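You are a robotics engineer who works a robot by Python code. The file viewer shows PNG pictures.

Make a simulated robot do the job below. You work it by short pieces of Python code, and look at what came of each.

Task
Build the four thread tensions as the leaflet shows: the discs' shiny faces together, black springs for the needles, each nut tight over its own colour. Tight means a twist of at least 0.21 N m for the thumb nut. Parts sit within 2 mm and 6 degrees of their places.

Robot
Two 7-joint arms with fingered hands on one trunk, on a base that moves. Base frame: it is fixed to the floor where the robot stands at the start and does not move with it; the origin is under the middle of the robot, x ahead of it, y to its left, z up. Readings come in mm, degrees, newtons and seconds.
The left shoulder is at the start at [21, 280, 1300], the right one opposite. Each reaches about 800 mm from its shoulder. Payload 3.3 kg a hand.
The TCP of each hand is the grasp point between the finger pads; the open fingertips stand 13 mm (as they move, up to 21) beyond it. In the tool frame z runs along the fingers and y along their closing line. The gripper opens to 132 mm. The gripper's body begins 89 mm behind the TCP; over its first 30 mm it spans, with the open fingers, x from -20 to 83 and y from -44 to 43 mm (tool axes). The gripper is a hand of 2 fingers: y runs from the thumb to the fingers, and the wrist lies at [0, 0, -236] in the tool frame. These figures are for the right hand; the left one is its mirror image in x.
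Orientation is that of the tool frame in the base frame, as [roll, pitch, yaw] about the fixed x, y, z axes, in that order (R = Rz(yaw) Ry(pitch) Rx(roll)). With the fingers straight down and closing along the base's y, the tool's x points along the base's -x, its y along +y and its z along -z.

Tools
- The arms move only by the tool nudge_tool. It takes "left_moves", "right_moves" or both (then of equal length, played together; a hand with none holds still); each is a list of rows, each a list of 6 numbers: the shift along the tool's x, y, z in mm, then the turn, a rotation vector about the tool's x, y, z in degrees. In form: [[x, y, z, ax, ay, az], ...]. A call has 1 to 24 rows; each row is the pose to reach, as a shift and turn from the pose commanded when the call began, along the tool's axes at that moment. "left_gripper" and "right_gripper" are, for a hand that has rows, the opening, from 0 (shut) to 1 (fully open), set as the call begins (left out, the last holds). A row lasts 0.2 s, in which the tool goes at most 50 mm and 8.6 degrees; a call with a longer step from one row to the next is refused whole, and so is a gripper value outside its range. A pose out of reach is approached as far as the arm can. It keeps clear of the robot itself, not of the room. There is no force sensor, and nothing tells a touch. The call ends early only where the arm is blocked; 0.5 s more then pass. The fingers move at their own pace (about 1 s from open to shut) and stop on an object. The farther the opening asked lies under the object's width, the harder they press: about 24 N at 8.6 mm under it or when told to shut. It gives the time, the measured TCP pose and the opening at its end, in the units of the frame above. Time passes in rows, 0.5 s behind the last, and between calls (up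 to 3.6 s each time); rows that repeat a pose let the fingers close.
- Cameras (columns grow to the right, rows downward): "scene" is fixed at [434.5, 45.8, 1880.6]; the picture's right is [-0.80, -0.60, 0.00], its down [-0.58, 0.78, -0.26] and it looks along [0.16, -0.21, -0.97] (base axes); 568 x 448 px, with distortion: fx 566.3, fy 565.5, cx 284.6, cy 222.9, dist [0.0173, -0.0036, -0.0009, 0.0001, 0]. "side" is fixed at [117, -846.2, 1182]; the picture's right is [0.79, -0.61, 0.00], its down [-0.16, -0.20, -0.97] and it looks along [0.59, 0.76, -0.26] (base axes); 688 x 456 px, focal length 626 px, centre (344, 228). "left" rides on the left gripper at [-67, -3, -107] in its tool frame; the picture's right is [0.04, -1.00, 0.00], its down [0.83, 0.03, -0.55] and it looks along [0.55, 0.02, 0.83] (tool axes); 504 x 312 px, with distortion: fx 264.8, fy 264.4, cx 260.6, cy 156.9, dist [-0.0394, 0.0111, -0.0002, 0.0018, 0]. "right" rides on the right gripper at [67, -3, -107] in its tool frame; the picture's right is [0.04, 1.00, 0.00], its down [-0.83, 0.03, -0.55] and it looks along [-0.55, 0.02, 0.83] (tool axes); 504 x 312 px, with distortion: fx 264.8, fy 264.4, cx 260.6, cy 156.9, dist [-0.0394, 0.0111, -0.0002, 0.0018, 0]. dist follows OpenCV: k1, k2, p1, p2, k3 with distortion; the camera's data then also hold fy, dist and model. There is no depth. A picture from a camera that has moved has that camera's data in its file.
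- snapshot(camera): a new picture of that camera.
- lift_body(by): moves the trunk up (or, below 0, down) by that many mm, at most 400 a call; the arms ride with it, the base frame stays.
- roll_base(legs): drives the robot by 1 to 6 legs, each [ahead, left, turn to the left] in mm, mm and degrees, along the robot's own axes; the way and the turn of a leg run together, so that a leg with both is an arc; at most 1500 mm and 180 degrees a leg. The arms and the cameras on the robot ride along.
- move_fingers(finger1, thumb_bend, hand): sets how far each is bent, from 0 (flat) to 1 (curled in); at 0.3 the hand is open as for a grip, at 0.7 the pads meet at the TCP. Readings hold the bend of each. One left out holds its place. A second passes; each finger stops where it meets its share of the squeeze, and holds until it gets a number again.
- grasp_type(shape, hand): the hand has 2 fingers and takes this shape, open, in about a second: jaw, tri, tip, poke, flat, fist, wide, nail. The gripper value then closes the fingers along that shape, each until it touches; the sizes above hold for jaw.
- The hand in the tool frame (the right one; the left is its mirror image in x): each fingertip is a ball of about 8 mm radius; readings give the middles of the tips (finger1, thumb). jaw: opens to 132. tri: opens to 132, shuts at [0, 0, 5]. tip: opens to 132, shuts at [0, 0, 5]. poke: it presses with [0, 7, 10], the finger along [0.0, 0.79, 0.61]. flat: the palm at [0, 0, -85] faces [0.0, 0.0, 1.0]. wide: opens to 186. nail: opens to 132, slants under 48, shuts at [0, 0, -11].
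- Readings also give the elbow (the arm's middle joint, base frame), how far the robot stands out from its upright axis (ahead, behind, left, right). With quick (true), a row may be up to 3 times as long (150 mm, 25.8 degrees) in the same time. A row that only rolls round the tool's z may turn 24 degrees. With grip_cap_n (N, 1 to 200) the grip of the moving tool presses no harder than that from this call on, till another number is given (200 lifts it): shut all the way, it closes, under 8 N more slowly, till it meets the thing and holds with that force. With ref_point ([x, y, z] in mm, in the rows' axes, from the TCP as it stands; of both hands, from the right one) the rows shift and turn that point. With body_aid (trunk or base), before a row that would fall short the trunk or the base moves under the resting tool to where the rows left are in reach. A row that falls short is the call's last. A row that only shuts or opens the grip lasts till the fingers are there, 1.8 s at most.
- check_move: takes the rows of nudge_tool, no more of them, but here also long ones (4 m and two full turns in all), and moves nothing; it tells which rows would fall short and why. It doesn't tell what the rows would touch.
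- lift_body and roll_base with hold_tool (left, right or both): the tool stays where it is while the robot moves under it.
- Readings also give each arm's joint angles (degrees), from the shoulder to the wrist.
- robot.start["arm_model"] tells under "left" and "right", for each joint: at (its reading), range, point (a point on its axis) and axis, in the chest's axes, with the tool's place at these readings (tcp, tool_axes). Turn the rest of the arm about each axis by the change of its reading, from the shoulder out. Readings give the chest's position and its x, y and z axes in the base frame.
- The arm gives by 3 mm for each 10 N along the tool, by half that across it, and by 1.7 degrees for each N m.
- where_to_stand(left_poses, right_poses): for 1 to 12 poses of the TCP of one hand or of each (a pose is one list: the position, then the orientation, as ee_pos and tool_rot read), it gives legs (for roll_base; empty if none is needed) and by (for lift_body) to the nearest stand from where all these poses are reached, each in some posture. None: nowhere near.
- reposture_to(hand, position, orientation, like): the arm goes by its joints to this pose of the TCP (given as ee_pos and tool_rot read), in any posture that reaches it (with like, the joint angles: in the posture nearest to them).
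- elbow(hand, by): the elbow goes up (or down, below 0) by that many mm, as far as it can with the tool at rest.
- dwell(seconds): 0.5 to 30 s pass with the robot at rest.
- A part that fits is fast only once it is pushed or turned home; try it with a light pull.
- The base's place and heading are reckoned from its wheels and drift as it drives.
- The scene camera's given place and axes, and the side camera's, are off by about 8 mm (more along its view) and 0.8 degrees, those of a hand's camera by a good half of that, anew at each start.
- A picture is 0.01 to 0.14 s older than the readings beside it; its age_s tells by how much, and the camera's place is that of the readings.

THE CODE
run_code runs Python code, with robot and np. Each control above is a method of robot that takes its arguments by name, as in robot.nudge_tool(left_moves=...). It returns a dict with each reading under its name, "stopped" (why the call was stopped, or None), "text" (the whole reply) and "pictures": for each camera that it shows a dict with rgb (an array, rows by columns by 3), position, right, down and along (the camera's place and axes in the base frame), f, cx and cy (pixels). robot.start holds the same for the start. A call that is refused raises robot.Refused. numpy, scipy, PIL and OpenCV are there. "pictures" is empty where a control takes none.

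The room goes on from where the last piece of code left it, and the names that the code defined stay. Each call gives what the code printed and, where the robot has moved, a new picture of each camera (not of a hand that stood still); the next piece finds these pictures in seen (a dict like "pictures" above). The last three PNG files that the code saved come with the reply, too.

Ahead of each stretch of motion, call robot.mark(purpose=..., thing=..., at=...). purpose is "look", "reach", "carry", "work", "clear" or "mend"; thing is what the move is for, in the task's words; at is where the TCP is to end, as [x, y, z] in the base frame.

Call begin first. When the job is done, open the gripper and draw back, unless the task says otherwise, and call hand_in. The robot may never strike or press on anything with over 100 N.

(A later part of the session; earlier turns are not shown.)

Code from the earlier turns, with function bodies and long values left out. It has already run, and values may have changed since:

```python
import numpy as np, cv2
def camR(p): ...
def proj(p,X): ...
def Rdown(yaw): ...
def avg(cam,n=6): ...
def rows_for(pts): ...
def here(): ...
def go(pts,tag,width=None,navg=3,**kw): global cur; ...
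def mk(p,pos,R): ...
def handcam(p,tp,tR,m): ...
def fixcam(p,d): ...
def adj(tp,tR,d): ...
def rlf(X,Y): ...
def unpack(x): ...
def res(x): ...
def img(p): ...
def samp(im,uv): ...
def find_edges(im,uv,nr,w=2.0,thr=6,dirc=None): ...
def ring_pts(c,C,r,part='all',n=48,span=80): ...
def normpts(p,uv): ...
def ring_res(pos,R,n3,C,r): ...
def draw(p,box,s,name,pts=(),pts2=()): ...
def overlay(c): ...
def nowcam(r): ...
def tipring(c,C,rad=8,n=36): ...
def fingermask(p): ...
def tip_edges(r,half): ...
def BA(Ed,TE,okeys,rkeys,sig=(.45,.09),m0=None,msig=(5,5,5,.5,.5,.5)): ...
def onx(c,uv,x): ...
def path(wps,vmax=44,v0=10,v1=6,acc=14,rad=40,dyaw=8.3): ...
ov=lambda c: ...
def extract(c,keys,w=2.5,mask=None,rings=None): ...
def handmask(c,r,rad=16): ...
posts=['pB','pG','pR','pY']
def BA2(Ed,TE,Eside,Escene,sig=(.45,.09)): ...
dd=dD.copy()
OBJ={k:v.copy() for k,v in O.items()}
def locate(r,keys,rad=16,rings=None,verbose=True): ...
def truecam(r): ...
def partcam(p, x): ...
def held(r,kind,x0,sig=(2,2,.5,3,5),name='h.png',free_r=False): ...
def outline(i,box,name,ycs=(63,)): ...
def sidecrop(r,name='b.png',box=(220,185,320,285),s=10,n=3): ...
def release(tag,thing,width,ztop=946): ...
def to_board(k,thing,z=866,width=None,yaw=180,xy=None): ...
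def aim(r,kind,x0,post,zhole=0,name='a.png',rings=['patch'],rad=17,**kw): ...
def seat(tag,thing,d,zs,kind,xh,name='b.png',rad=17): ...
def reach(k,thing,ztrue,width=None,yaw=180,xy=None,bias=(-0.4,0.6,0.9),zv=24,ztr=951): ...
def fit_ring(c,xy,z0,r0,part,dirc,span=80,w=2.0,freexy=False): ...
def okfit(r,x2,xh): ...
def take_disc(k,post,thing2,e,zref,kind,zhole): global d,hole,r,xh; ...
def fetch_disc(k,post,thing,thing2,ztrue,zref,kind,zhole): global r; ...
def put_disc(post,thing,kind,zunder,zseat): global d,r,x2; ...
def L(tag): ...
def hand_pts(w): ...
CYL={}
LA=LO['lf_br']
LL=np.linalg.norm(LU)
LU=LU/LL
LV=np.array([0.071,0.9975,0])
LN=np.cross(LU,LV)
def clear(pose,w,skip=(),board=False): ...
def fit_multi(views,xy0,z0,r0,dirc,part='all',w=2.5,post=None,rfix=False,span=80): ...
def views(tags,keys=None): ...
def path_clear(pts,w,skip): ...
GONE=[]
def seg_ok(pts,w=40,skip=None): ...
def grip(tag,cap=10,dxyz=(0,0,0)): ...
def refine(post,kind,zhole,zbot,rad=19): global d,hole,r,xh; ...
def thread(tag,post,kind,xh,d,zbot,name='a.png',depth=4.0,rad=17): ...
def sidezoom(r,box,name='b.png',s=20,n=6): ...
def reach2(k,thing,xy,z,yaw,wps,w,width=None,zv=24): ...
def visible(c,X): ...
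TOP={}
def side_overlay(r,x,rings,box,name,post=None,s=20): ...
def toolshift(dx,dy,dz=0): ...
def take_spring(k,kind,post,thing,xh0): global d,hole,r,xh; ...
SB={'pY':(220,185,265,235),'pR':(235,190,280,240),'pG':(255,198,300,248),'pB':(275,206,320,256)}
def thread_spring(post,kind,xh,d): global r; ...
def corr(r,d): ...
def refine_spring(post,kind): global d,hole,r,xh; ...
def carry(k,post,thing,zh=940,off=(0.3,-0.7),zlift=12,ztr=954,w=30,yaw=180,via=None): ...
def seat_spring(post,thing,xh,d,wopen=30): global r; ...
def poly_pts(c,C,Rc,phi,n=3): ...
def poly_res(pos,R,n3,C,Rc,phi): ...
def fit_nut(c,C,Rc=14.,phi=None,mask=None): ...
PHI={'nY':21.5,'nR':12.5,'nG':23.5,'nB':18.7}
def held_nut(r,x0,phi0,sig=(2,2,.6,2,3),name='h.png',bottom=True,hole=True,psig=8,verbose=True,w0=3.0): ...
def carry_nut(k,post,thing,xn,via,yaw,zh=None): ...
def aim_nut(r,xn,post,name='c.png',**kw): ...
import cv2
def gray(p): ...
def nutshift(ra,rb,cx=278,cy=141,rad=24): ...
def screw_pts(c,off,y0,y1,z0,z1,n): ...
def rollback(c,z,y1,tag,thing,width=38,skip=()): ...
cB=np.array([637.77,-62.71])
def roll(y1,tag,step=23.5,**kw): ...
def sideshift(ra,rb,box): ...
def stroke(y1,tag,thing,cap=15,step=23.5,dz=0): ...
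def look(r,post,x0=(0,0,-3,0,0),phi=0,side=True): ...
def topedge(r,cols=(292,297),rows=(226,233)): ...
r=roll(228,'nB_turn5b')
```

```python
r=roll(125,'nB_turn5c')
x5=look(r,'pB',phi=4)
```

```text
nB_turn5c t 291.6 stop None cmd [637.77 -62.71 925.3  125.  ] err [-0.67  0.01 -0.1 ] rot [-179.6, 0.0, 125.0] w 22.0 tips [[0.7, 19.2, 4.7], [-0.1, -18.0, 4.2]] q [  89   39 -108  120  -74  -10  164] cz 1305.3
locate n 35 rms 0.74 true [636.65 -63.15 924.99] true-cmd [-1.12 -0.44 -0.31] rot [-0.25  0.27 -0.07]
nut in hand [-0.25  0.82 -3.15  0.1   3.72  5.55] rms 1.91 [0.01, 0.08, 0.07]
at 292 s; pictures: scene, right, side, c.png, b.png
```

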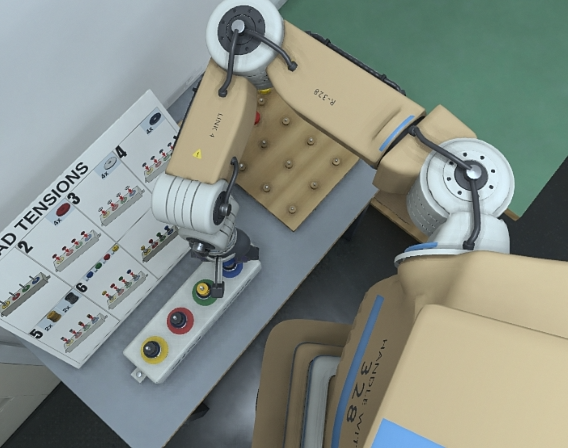

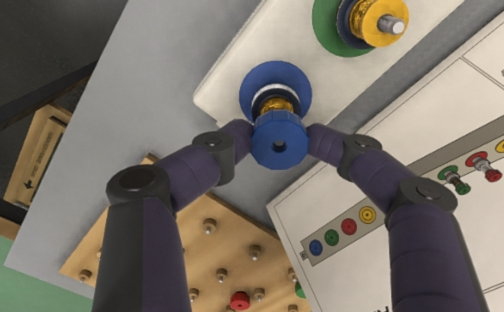

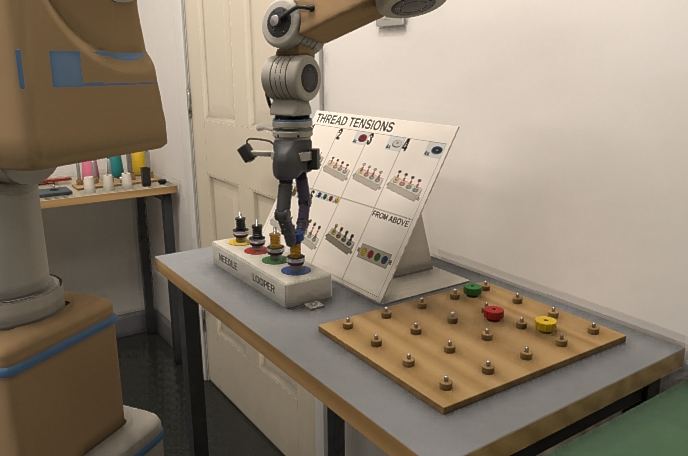

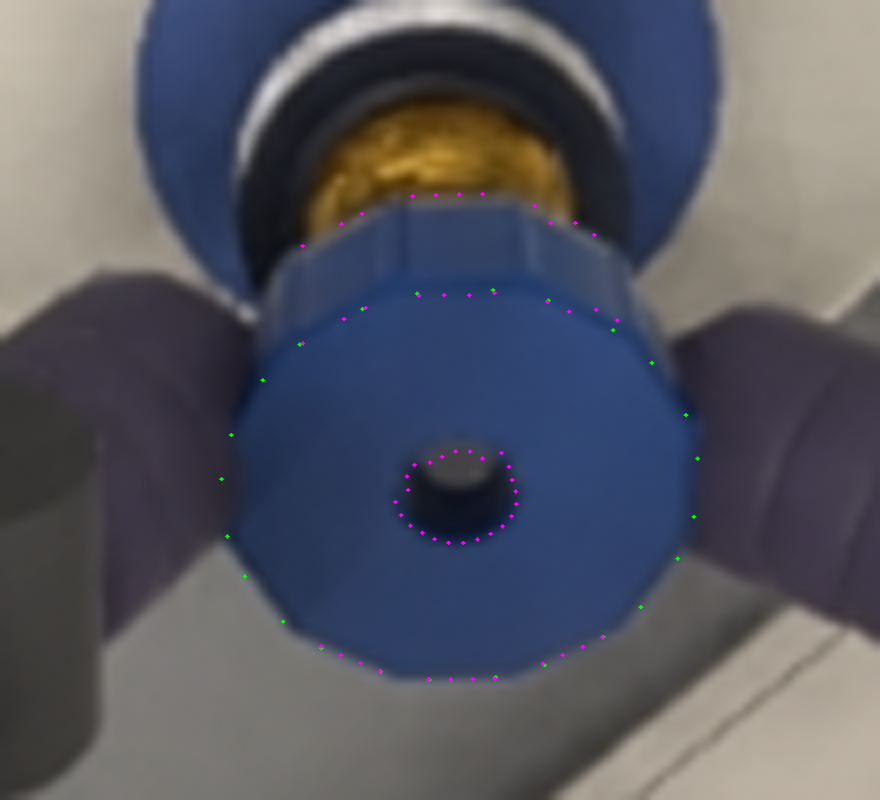

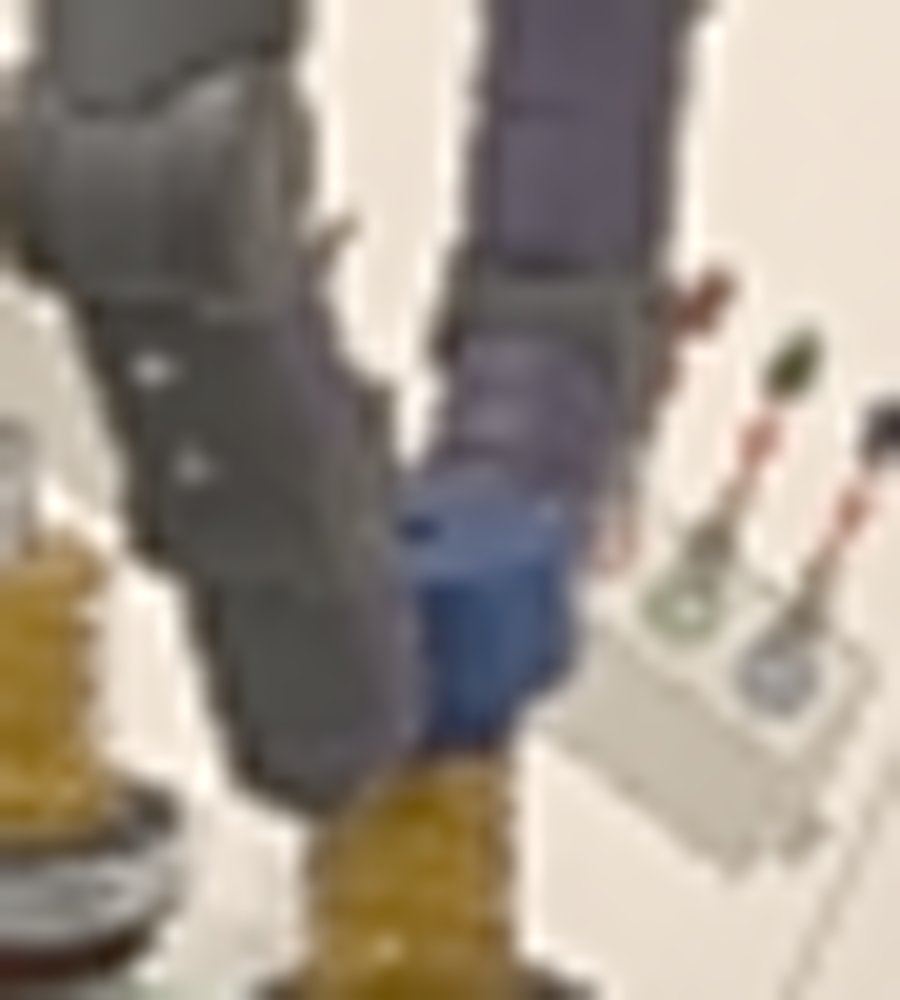

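```python
cB=np.array([638.0,-62.71])
r=rollback(cB,924.7,456,'nB_back5','blue nut, new grip for the next stroke',skip=['pB'])
x5=look(r,'pB',phi=0)
for tg in ['nB_back4','nB_turn5b','nB_back5']: print(tg,topedge(L(tg)))
```

```text
(18.1, 'pG')
every row is in reach
right fingertips at the last pose, as now bent (base frame): [[657.0, -61.0, 919.0], [620.0, -65.0, 919.0]]
nB_back5 t 296.1 stop None cmd [638.   -62.71 924.7  456.  ] err [-0.9   0.71 -0.8 ] rot [-179.8, 0.2, 96.3] w 38.4 tips [[0.5, 27.4, 5.3], [0.7, -27.3, 5.5]] q [ 102   33 -128  121  -58   -7 -164] cz 1305.4
locate n 32 rms 0.50 true [636.81 -62.34 924.17] true-cmd [-1.19  0.37 -0.53] rot [-0.21  0.2   0.24]
nut in hand [-0.66  0.68 -3.27  0.23  1.67  3.32] rms 1.11 [-0.08, 0.07, 0.18]
nB_back4 [214.37 214.67 212.82 214.49 114.49  74.42  63.71]
nB_turn5b [214.62 215.21 212.47 212.93 166.25  88.24  56.28]
nB_back5 [215.14 216.04 213.4  207.64 181.78  91.14  57.63]
at 296 s; pictures: scene, right, side, c.png, b.png
```

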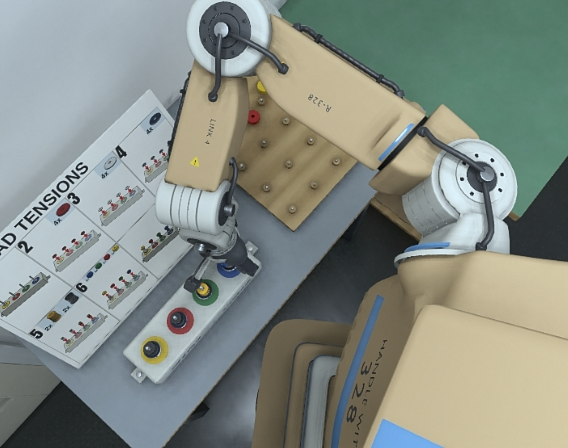

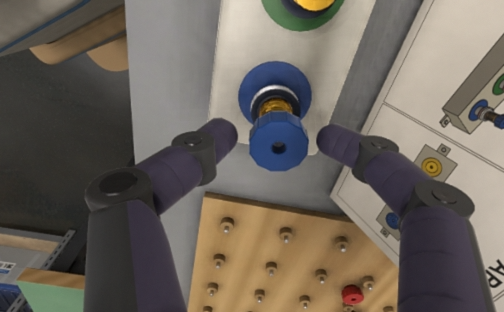

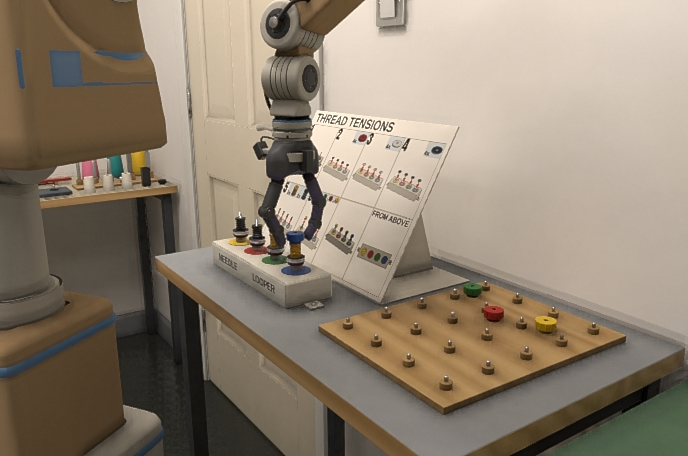

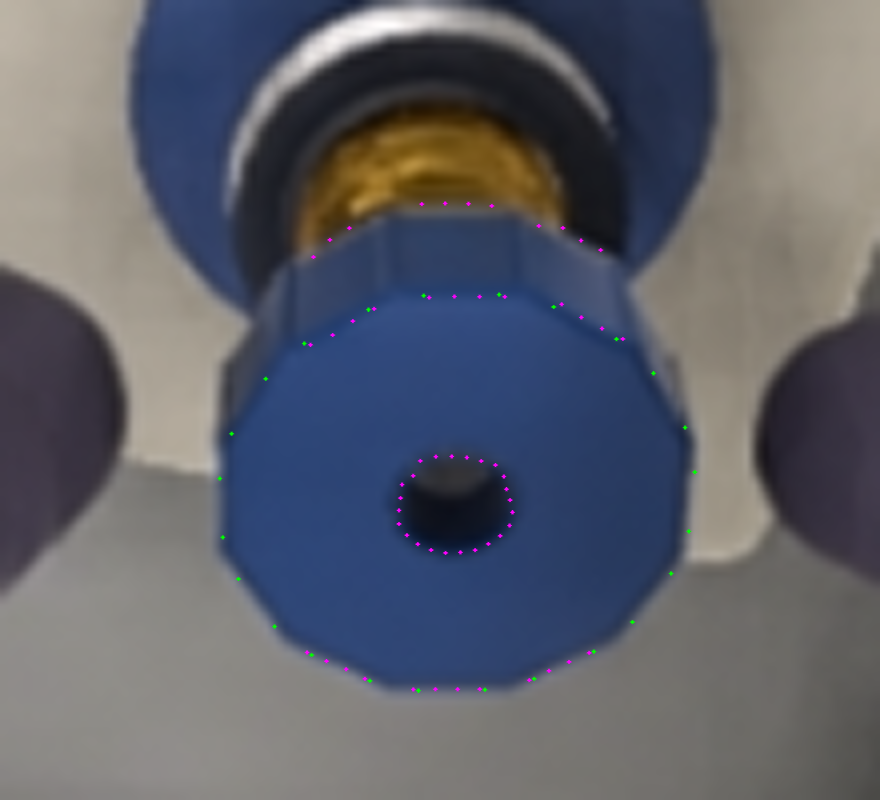

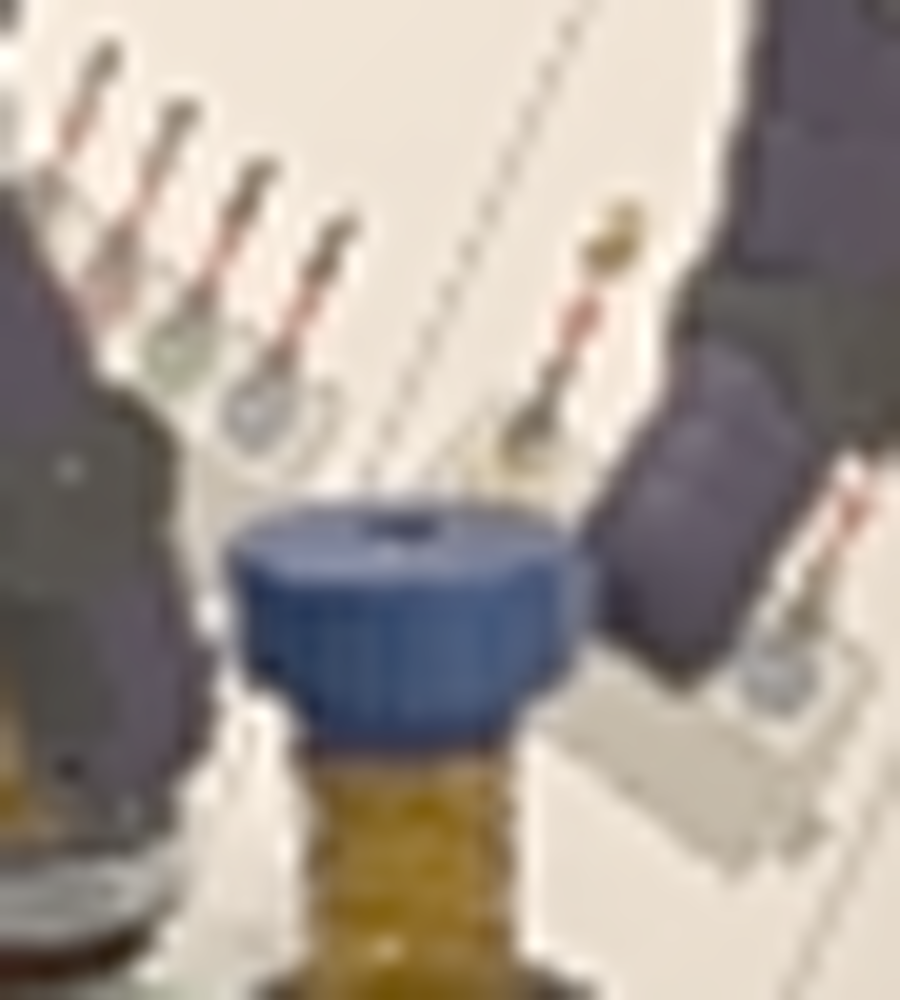

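```python
r=stroke(386,'nB_turn6a','screw the blue nut down to its seat',step=14)
x5=look(r,'pB',phi=3)
```

```text
nB_turn6a t 298.5 stop None cmd [638.   -62.71 924.7  386.  ] err [ 0.2  -0.29 -1.3 ] rot [-179.8, 0.2, 25.9] w 23.4 tips [[-0.1, 18.9, 5.0], [-0.2, -17.7, 3.4]] q [  99   36 -123  121  -62   -8  -95] cz 1304.6
locate n 52 rms 0.65 true [637.27 -61.76 923.43] true-cmd [-0.73  0.95 -1.27] rot [ 0.09  0.3  -0.09]
nut in hand [-0.23  0.83 -3.37 -0.14  0.48 14.52] rms 0.99 [-0.07, 0.1, 0.25]
at 299 s; pictures: scene, right, side, c.png, b.png
```

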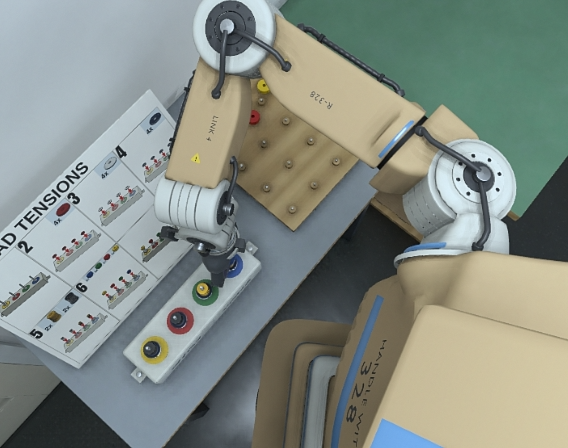

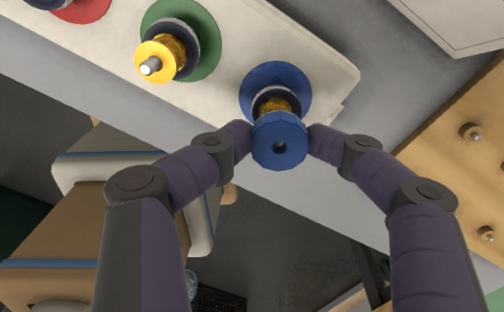

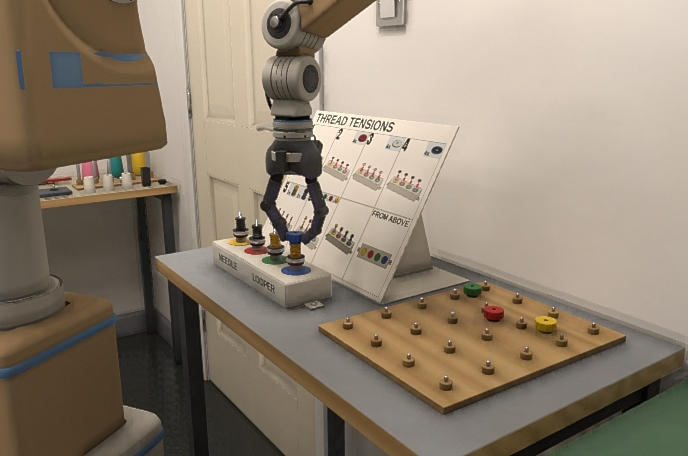

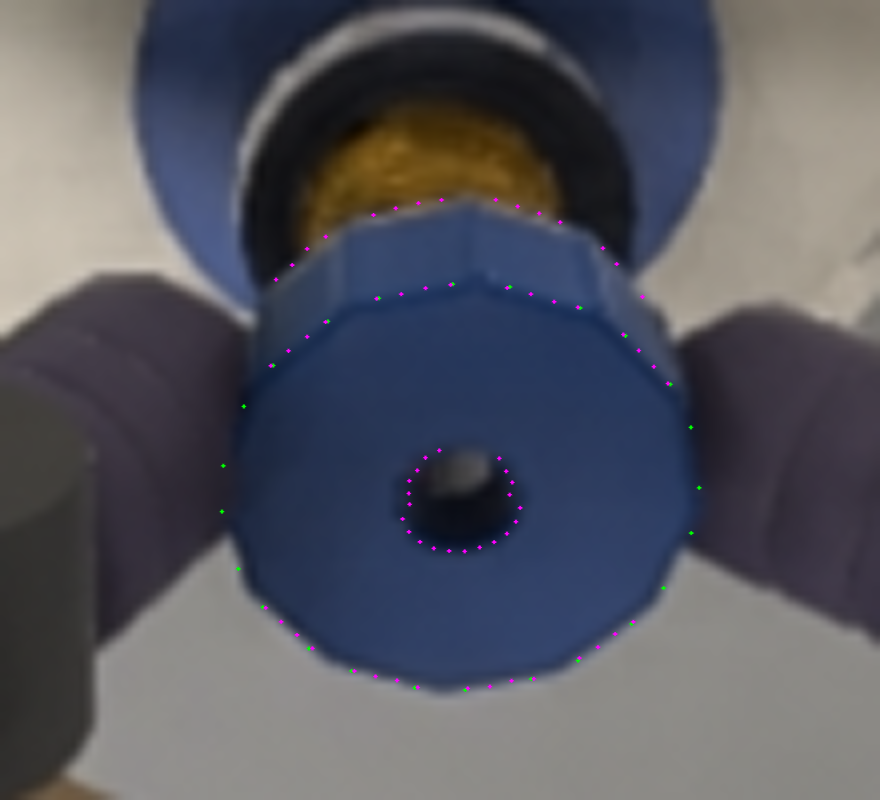

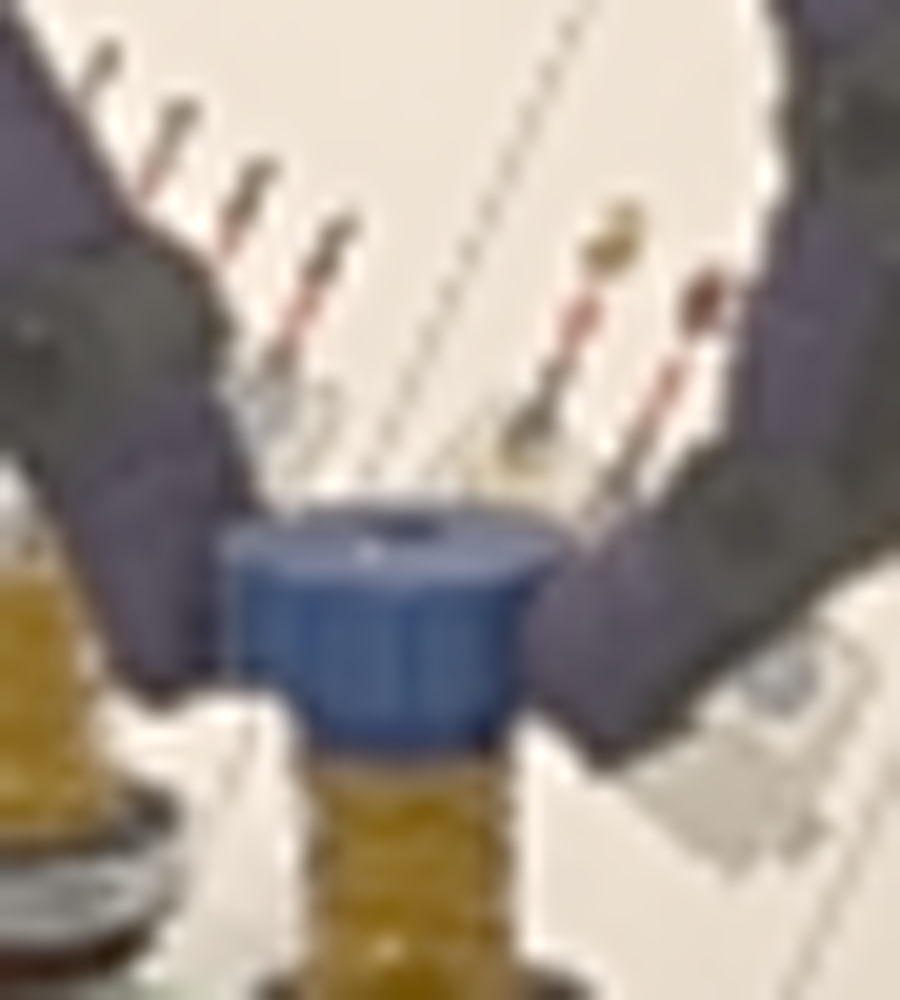

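```python
for tg in ['nB_back4','nB_turn5b','nB_back5','nB_turn6a']: print(tg,topedge(L(tg),rows=(226,235)))
from scipy.ndimage import map_coordinates,gaussian_filter
def nut_phi(r,zt=None,verbose=True):
    # silhouette of the near half of the nut's top face, harmonic 12 of the radius
    p=r['pictures']['right'];im=p.get('f32',p['rgb']).astype(float)
    x=np.array([0,0.6,-3.3 if zt is None else zt,0,0,0.]);c=partcam(p,x)
    th=np.radians(np.r_[np.arange(180-55,180+55.1,1.5)])
    res={}
    for sgn,nm in ((1,'a'),(-1,'b')):
        rr=np.arange(11.5,16.5,0.05)
        R_=[]
        for t in th:
            P=np.c_[sgn*rr*np.cos(t),sgn*rr*np.sin(t),0*rr];uv=proj(c,P)
            v=np.stack([map_coordinates(im[...,k],[uv[:,1],uv[:,0]],order=3,mode='nearest') for k in range(3)],1) if False else np.stack([cv2.remap(im[...,k].astype(np.float32),uv[None,:,0].astype(np.float32),uv[None,:,1].astype(np.float32),cv2.INTER_CUBIC)[0] for k in range(3)],1)
            v=gaussian_filter(v,(4,0));g=np.linalg.norm(np.gradient(v,axis=0),axis=1)
            R_.append((rr[np.argmax(g)],g.max(),uv[50,1]))
        R_=np.array(R_);res[nm]=R_
    nm='a' if res['a'][:,2].mean()>res['b'][:,2].mean() else 'b'
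    R_=res[nm];w=np.clip(R_[:,1]/np.median(R_[:,1]),0,1)
    best=[]
    for ph in np.arange(-15,15,0.25):
        dl=(np.degrees(th)-ph+15)%30-15
        mod=13.57/np.cos(np.radians(dl))
        A=np.c_[np.ones_like(th),np.cos(th),np.sin(th)];y=R_[:,0]-mod
        ww=w.copy()
        for it in range(3):
            b=np.linalg.lstsq(A*ww[:,None],y*ww,rcond=None)[0];e=y-A@b;ww=w/np.sqrt(1+(e/0.12)**2)
        best.append((np.sum(w*np.log1p((e/0.12)**2)),ph))
    best=np.array(best);i=best[:,0].argmin()
    return best[i,1],round(best[i,0],1),round(best[:,0].max(),1)
for tg in ['nB_low2','nB_turn1','nB_pull','nB_back1','nB_g2','nB_turn2','nB_back2','nB_turn3','nB_back3','nB_turn4a','nB_turn4b','nB_back4','nB_turn5a','nB_turn5b','nB_turn5c','nB_back5','nB_turn6a']:
    q=L(tg);ph=nut_phi(q);print(tg,q['cmd'][3],ph,'world',(q['cmd'][3]+ph[0])%30,'lag',round((q['right_tool_rot'][2]-q['cmd'][3]+180)%360-180,2),q['right_width'],q['right_joint angles'][6])
```

```text
nB_back4 [214.37 214.67 212.82 214.49 114.49  74.42  63.71  84.47  65.49]
nB_turn5b [214.62 215.21 212.47 212.93 166.25  88.24  56.28  89.22  79.6 ]
nB_back5 [215.14 216.04 213.4  207.64 181.78  91.14  57.63  89.29  85.81]
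nB_turn6a [214.57 215.75 212.18 206.88 191.71  91.71  54.06  86.9   82.57]
nB_low2 338.0 (np.float64(-4.75), np.float64(33.5), np.float64(98.3)) world 3.25 lag -0.1 23.6 -46.0
nB_turn1 138.0 (np.float64(0.0), np.float64(141.0), np.float64(150.6)) world 18.0 lag 0.0 24.1 152.1
nB_pull 138.0 (np.float64(4.0), np.float64(159.5), np.float64(179.8)) world 22.0 lag 0.0 24.0 152.1
nB_back1 433.0 (np.float64(-2.75), np.float64(13.4), np.float64(101.5)) world 10.25 lag 0.2 39.4 -140.9
nB_g2 433.0 (np.float64(-0.75), np.float64(6.3), np.float64(105.6)) world 12.25 lag 0.0 24.5 -140.8
nB_turn2 133.0 (np.float64(5.75), np.float64(150.9), np.float64(177.3)) world 18.75 lag -0.1 24.6 157.0
nB_back2 439.5 (np.float64(0.25), np.float64(5.8), np.float64(103.1)) world 19.75 lag -0.1 38.9 -147.1
nB_turn3 125.0 (np.float64(4.0), np.float64(10.4), np.float64(102.1)) world 9.0 lag -0.2 23.9 165.0
nB_back3 457.0 (np.float64(0.75), np.float64(11.8), np.float64(104.6)) world 7.75 lag 0.3 37.6 -165.0
nB_turn4a 270.0 (np.float64(13.0), np.float64(125.1), np.float64(152.3)) world 13.0 lag -0.1 23.4 20.1
nB_turn4b 125.0 (np.float64(9.25), np.float64(9.7), np.float64(95.1)) world 14.25 lag -0.1 23.3 164.8
nB_back4 434.0 (np.float64(1.0), np.float64(6.7), np.float64(105.3)) world 15.0 lag -0.1 38.8 -142.1
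nB_turn5a 330.0 (np.float64(4.0), np.float64(6.5), np.float64(104.6)) world 4.0 lag -0.2 22.0 -39.4
nB_turn5b 228.0 (np.float64(4.0), np.float64(12.7), np.float64(94.0)) world 22.0 lag -0.3 22.0 62.6
nB_turn5c 125.0 (np.float64(4.0), np.float64(7.5), np.float64(91.2)) world 9.0 lag 0.0 22.0 164.4
nB_back5 456.0 (np.float64(3.0), np.float64(9.7), np.float64(107.2)) world 9.0 lag 0.3 38.4 -164.0
nB_turn6a 386.0 (np.float64(-14.0), np.float64(11.3), np.float64(96.5)) world 12.0 lag -0.1 23.4 -94.9
at 299 s; pictures: none, as the robot has not moved
```

```python
def status(r,post,box=None):
    tp,tR=locate(r,posts,rings=['patch'],rad=20)
    ph=nut_phi(r);sidezoom(r,SB[post],'b.png',20,12)
    draw(r['pictures']['right'],(222,85,332,185),8,'c.png')
    print('phi',ph,'world',(r['cmd'][3]+ph[0])%30,'lag',round((r['right_tool_rot'][2]-r['cmd'][3]+180)%360-180,2),'w',r['right_width'])
r=roll(331,'nB_turn6b',step=14)
status(r,'pB');print(topedge(r,rows=(226,235)))
```

```text
nB_turn6b t 299.8 stop None cmd [638.   -62.71 924.7  331.  ] err [ 0.3  -0.29 -1.3 ] rot [-179.9, 0.0, -28.8] w 23.3 tips [[-0.1, 19.2, 3.6], [-0.2, -17.7, 3.4]] q [  96   37 -119  121  -65   -9  -40] cz 1306.3
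locate n 75 rms 0.63 true [637.69 -61.67 924.24] true-cmd [-0.31  1.04 -0.46] rot [ 0.24 -0.02  0.31]
phi (np.float64(5.25), np.float64(13.0), np.float64(104.7)) world 6.25 lag 0.2 w 23.3
[41.74 40.35 40.5  42.25 52.56 46.56 39.25 36.62 39.61]
at 300 s; pictures: scene, right, side, b.png, c.png
```

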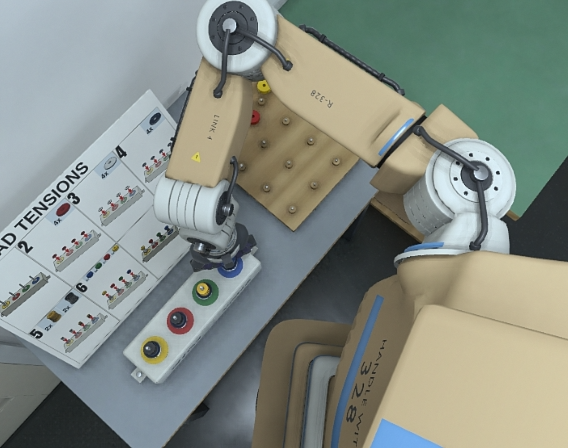

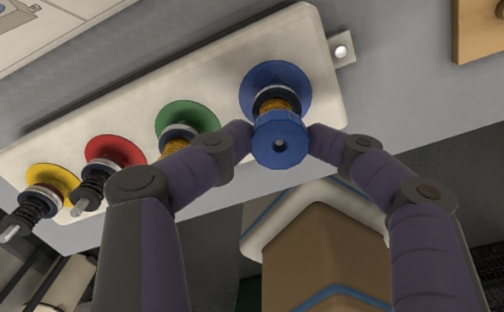

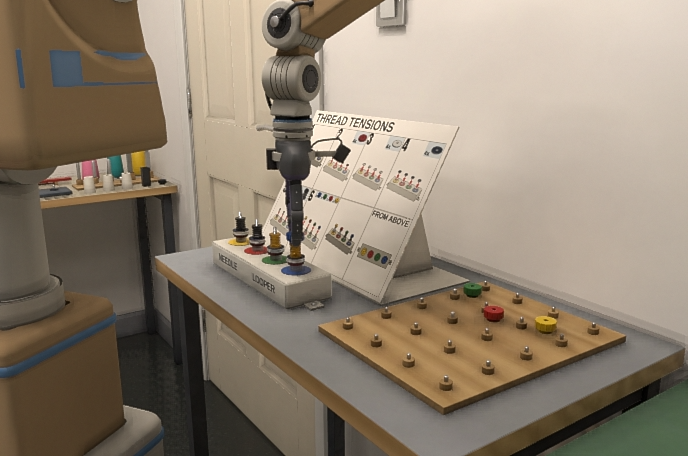

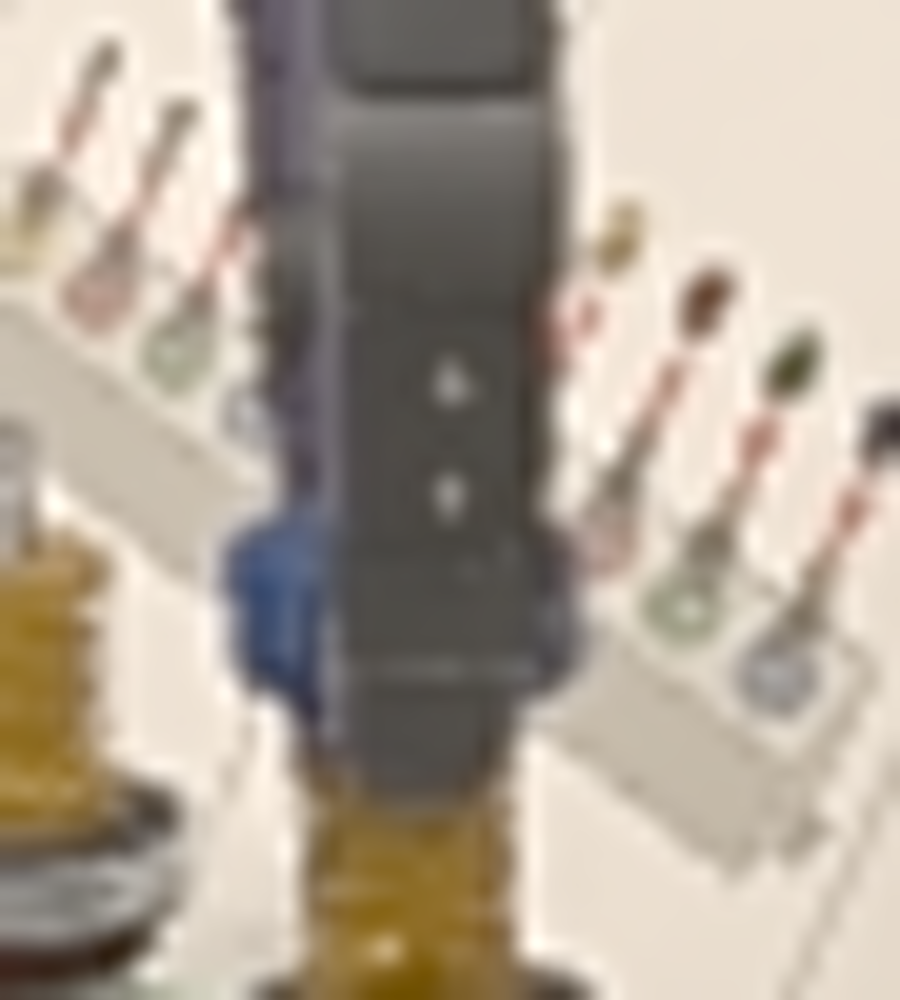

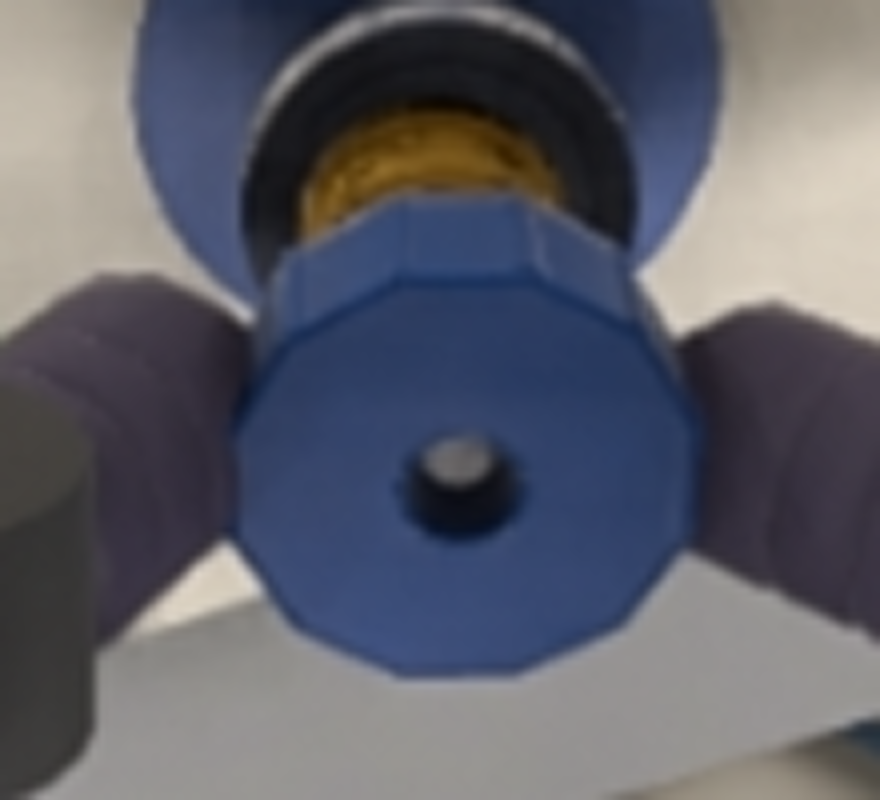

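```python
h=here()
pts=[h.copy(),h.copy()]+[np.r_[h[:3],h[3]-q] for q in (3,6,9,12)]
robot.mark(purpose='work',thing='tighten the blue nut',at=list(h[:3]))
r=go(pts,'nB_tight1',navg=6,width=0,grip_cap_n=200)
status(r,'pB')
```

```text
nB_tight1 t 301.2 stop None cmd [638.   -62.71 924.7  319.  ] err [ 0.4  -0.29 -1.4 ] rot [-180.0, 0.1, -40.1] w 22.9 tips [[-0.1, 19.2, 3.6], [-0.2, -17.7, 3.4]] q [  95   37 -118  120  -66   -9  -29] cz 1306.3
locate n 59 rms 0.57 true [637.83 -61.75 924.32] true-cmd [-0.17  0.96 -0.38] rot [0.17 0.05 1.14]
phi (np.float64(6.0), np.float64(10.9), np.float64(105.0)) world 25.0 lag 0.9 w 22.9
at 301 s; pictures: scene, right, side, b.png, c.png
```

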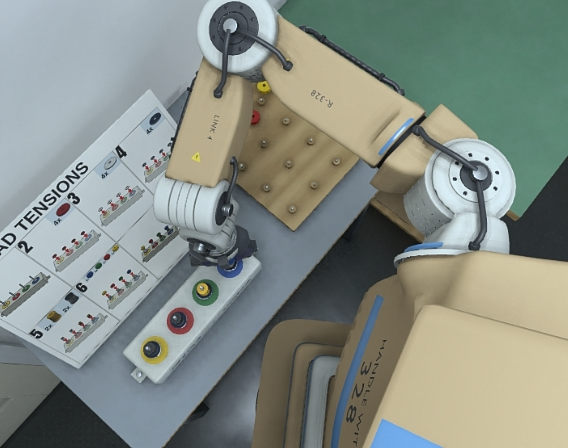

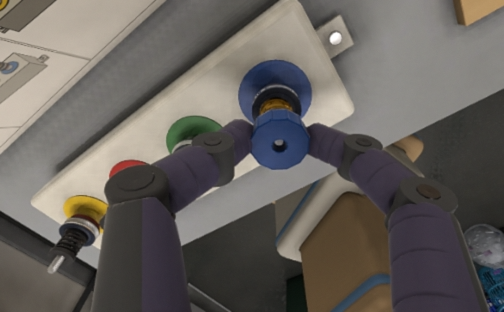

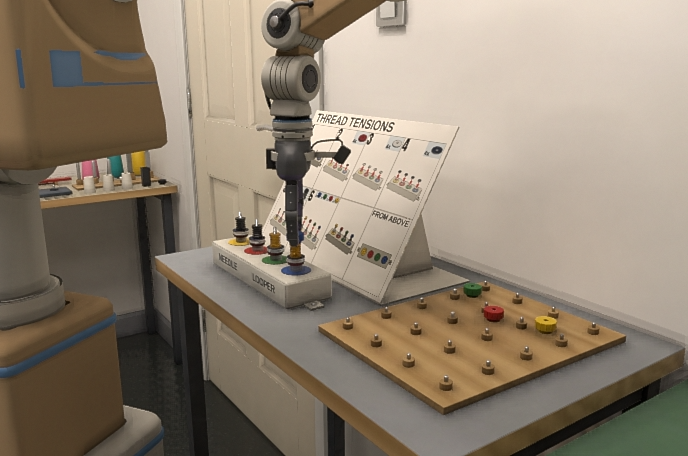

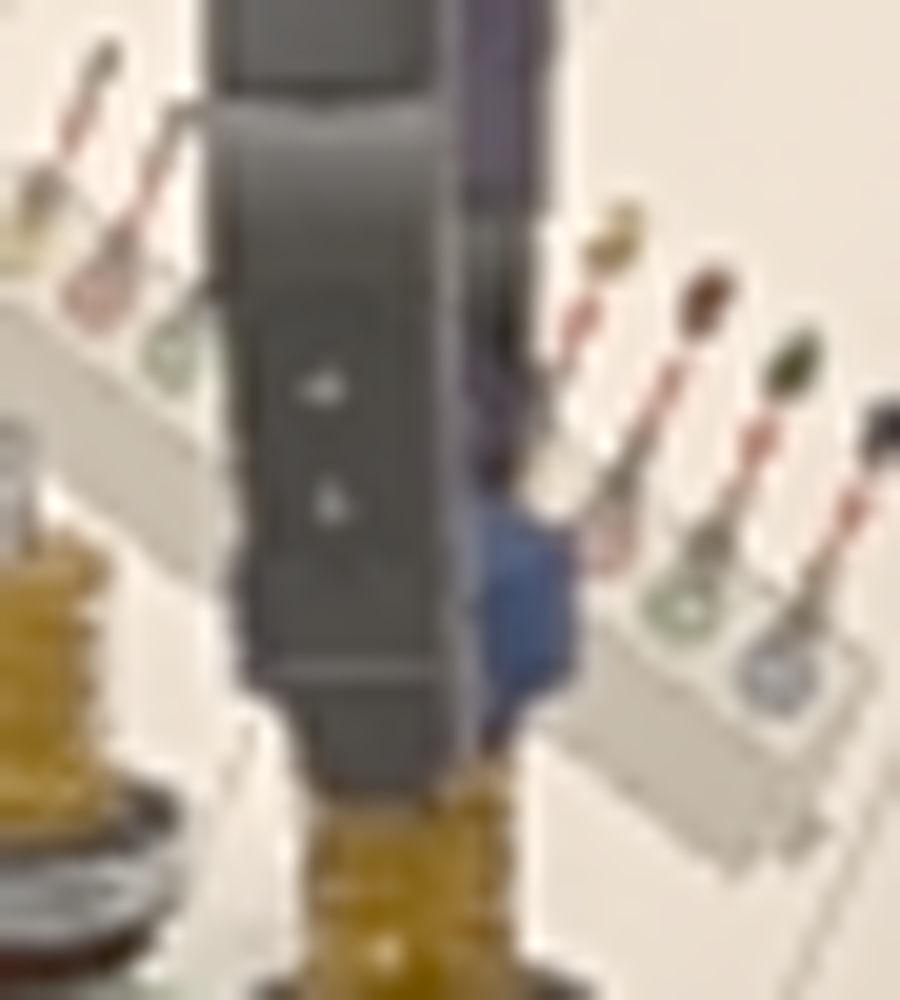

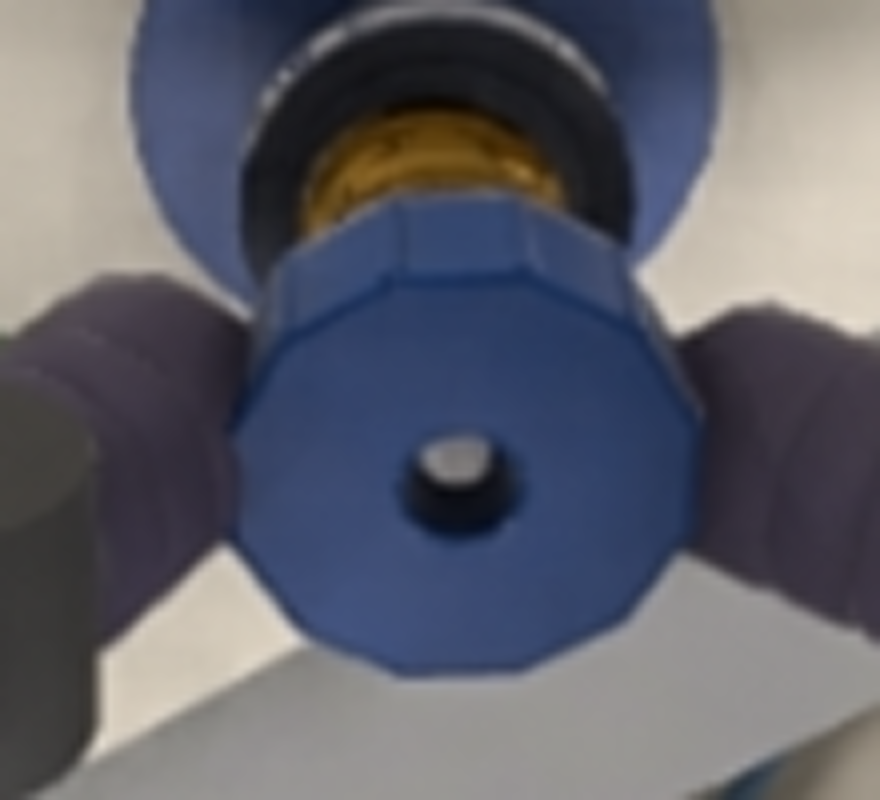

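```python
CYL['pB']=(OBJ['pB'],14.5,927.6)
print(GONE)
print(PHI,{k:TOP[k] for k in ('nG','nR','nY','nB')})
for k,y0 in (('nG',173.5),('nR',252.5),('nY',261.5)):
    xy=TOP[k][:2]+[0.9,0.1]
    for yw in np.arange(y0%30+150,470,30):
        pose=np.r_[xy,845.6,yw]
        t=robot.check_move(right_moves=rows_for([[xy[0],xy[1],960,yw],pose]))['text']
        print(k,yw,clear(pose,39,GONE+[k]),t[:60].replace('\n',' '))
print(L('at_nB')['cmd'],L('at_nB')['right_joint angles'],L('at_nB')['text'][-420:])
```

```text
['d0', 'd1', 'd2', 'd3', 'k1', 'k0', 'g0', 'g1', 'nB']
{'nY': 21.5, 'nR': 12.5, 'nG': 23.5, 'nB': 18.7} {'nG': array([ 840.4 , -249.82,  845.28,    2.99]), 'nR': array([ 791.74, -330.54,  845.35,    3.06]), 'nY': array([ 816.16, -399.08,  844.6 ,    3.09]), 'nB': array([ 787.37, -246.02,  845.35,    3.06])}
nG 173.5 (17.2, 'leaflet') every row is in reach right fingertips at the last pose, as 
nG 203.5 (8.4, 'peg7') every row is in reach right fingertips at the last pose, as 
nG 233.5 (-5.0, 'peg7') every row is in reach right fingertips at the last pose, as 
nG 263.5 (-5.8, 'peg7') every row is in reach right fingertips at the last pose, as 
nG 293.5 (-2.2, 'peg6') every row is in reach right fingertips at the last pose, as 
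nG 323.5 (11.2, 'peg6') every row is in reach right fingertips at the last pose, as 
nG 353.5 (17.2, 'leaflet') every row is in reach right fingertips at the last pose, as 
nG 383.5 (8.4, 'peg7') every row is in reach right fingertips at the last pose, as 
nG 413.5 (-5.0, 'peg7') right hand would fall short: row 1, 2 (row 1: joint 3, 7 at 
nG 443.5 (-5.8, 'peg7') right hand would fall short: row 1, 2 (row 1: joint 3, 7 at 
nR 162.5 (-5.8, 'peg5') every row is in reach right fingertips at the last pose, as 
nR 192.5 (-2.0, 'peg3') every row is in reach right fingertips at the last pose, as 
nR 222.5 (7.2, 'peg3') every row is in reach right fingertips at the last pose, as 
nR 252.5 (20.5, 'peg5') every row is in reach right fingertips at the last pose, as 
nR 282.5 (8.0, 'peg5') every row is in reach right fingertips at the last pose, as 
nR 312.5 (-5.2, 'peg5') every row is in reach right fingertips at the last pose, as 
nR 342.5 (-5.8, 'peg5') every row is in reach right fingertips at the last pose, as 
nR 372.5 (-2.2, 'pin3') every row is in reach right fingertips at the last pose, as 
nR 402.5 (7.0, 'peg3') right hand would fall short: row 1, 2 (row 1: joint 3, 7 at 
nR 432.5 (20.5, 'peg5') right hand would fall short: row 1, 2 (row 1: joint 7 at its
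nR 462.5 (8.0, 'peg5') right hand would fall short: row 1, 2 (row 1: joint 3, 7 at 
nY 171.5 (3.2, 'peg1') every row is in reach right fingertips at the last pose, as 
nY 201.5 (-6.8, 'pin3') every row is in reach right fingertips at the last pose, as 
nY 231.5 (-2.5, 'peg3') every row is in reach right fingertips at the last pose, as 
nY 261.5 (11.4, 'peg3') every row is in reach right fingertips at the last pose, as 
nY 291.5 (10.7, 'peg2') every row is in reach right fingertips at the last pose, as 
nY 321.5 (-1.0, 'peg1') every row is in reach right fingertips at the last pose, as 
nY 351.5 (3.2, 'peg1') every row is in reach right fingertips at the last pose, as 
nY 381.5 (-6.2, 'pin3') right hand would fall short: row 1 (row 1: joint 3, 7 at its
nY 411.5 (-2.5, 'peg3') right hand would fall short: row 1, 2 (row 1: joint 3, 7 at 
nY 441.5 (11.4, 'peg3') right hand would fall short: row 1, 2 (row 1: joint 7 at its
[ 788.27 -245.92  846.    198.7 ] [85.9, 60.0, -124.2, 82.9, -51.8, 1.9, 35.5] 
right_joint angles: [85.9, 60.0, -124.2, 82.9, -51.8, 1.9, 35.5]
right_elbow: [663.9, -351.7, 1278.5]
right joints allow a turn about the tool's z of: [140.0, -210.0]
trunk travel left (down, up): [-586.0, 175.0]
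robot x, y, heading: [242.6, 7.3, 29.8]
stands out: [418.0, 287.0, 491.0, 590.0]
chest position: [249.0, 9.1, 1304.4]
chest axes: [[0.8678, 0.4969, -0.0095], [-0.4969, 0.8678, 0.001], [0.0087, 0.0039, 1.0]]
at 301 s; pictures: scene, side
```

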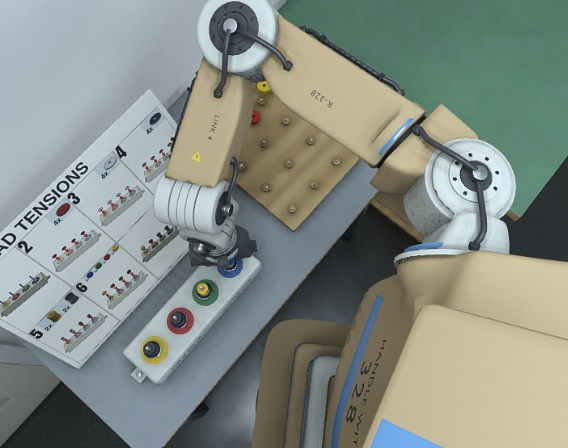

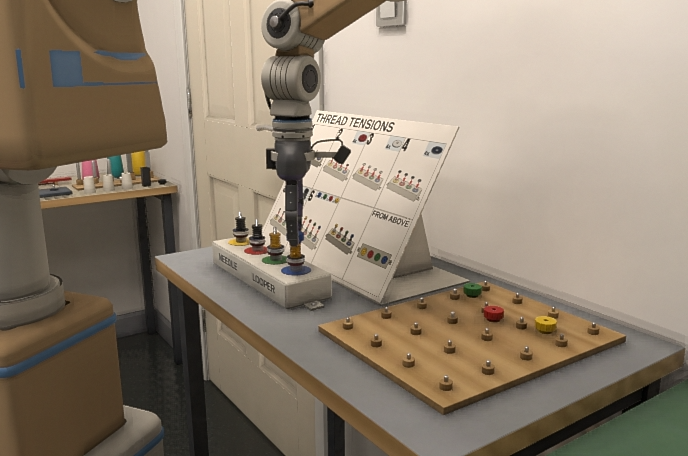

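```python
ps=avg('side',6);cs=fixcam(ps,dd)
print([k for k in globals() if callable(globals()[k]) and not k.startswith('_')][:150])
print(LA,LU,LV,LN,LL)
def ray_z(c,uv,z):
    R=camR(c);d=np.array([(uv[0]-c['cx'])/c['f'],(uv[1]-c['cy'])/c['f'],1.0])@R
    return np.array(c['position'])+d*(z-c['position'][2])/d[2]
o=[]
for yw in (353.5,):
    H=hand_pts(39);P=np.array([841.3,-249.7,845.6])+H[:,:3]@Rdown(yw).T
    o.append(proj(cs,P))
im=dict(cs);im['rgb']=np.clip(255*(cs['f32']/245)**0.8,0,255).astype(np.uint8)
draw(im,(340,100,688,400),4,'a.png',o)
for uv in [(470,268),(560,294),(640,319),(686,345)]:
    print(uv,ray_z(cs,uv,818))
```

```text
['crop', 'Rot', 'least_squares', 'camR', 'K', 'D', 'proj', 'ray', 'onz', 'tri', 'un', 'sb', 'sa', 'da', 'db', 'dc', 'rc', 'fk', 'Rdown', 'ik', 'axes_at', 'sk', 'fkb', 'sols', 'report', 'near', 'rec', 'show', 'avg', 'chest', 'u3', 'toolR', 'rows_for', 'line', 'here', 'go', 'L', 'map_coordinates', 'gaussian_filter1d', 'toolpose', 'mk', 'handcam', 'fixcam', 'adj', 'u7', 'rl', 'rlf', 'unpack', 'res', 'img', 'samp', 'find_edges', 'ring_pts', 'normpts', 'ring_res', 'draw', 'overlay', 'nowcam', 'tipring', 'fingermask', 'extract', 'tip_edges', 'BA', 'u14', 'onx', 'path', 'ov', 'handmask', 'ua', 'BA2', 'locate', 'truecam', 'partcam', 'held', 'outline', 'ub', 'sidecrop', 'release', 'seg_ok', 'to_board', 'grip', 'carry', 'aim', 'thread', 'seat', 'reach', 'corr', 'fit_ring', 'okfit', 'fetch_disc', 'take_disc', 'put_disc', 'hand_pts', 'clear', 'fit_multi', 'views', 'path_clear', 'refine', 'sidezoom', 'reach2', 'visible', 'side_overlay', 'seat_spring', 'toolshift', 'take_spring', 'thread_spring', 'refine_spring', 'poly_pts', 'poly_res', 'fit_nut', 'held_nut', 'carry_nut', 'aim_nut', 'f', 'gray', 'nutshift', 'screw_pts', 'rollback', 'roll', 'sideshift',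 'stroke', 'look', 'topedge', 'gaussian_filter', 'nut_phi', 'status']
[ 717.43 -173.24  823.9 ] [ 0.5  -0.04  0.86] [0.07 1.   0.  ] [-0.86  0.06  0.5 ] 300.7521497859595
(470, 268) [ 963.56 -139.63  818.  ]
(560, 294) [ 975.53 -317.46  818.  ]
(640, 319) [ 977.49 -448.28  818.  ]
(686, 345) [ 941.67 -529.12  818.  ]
at 301 s; pictures: a.png
```

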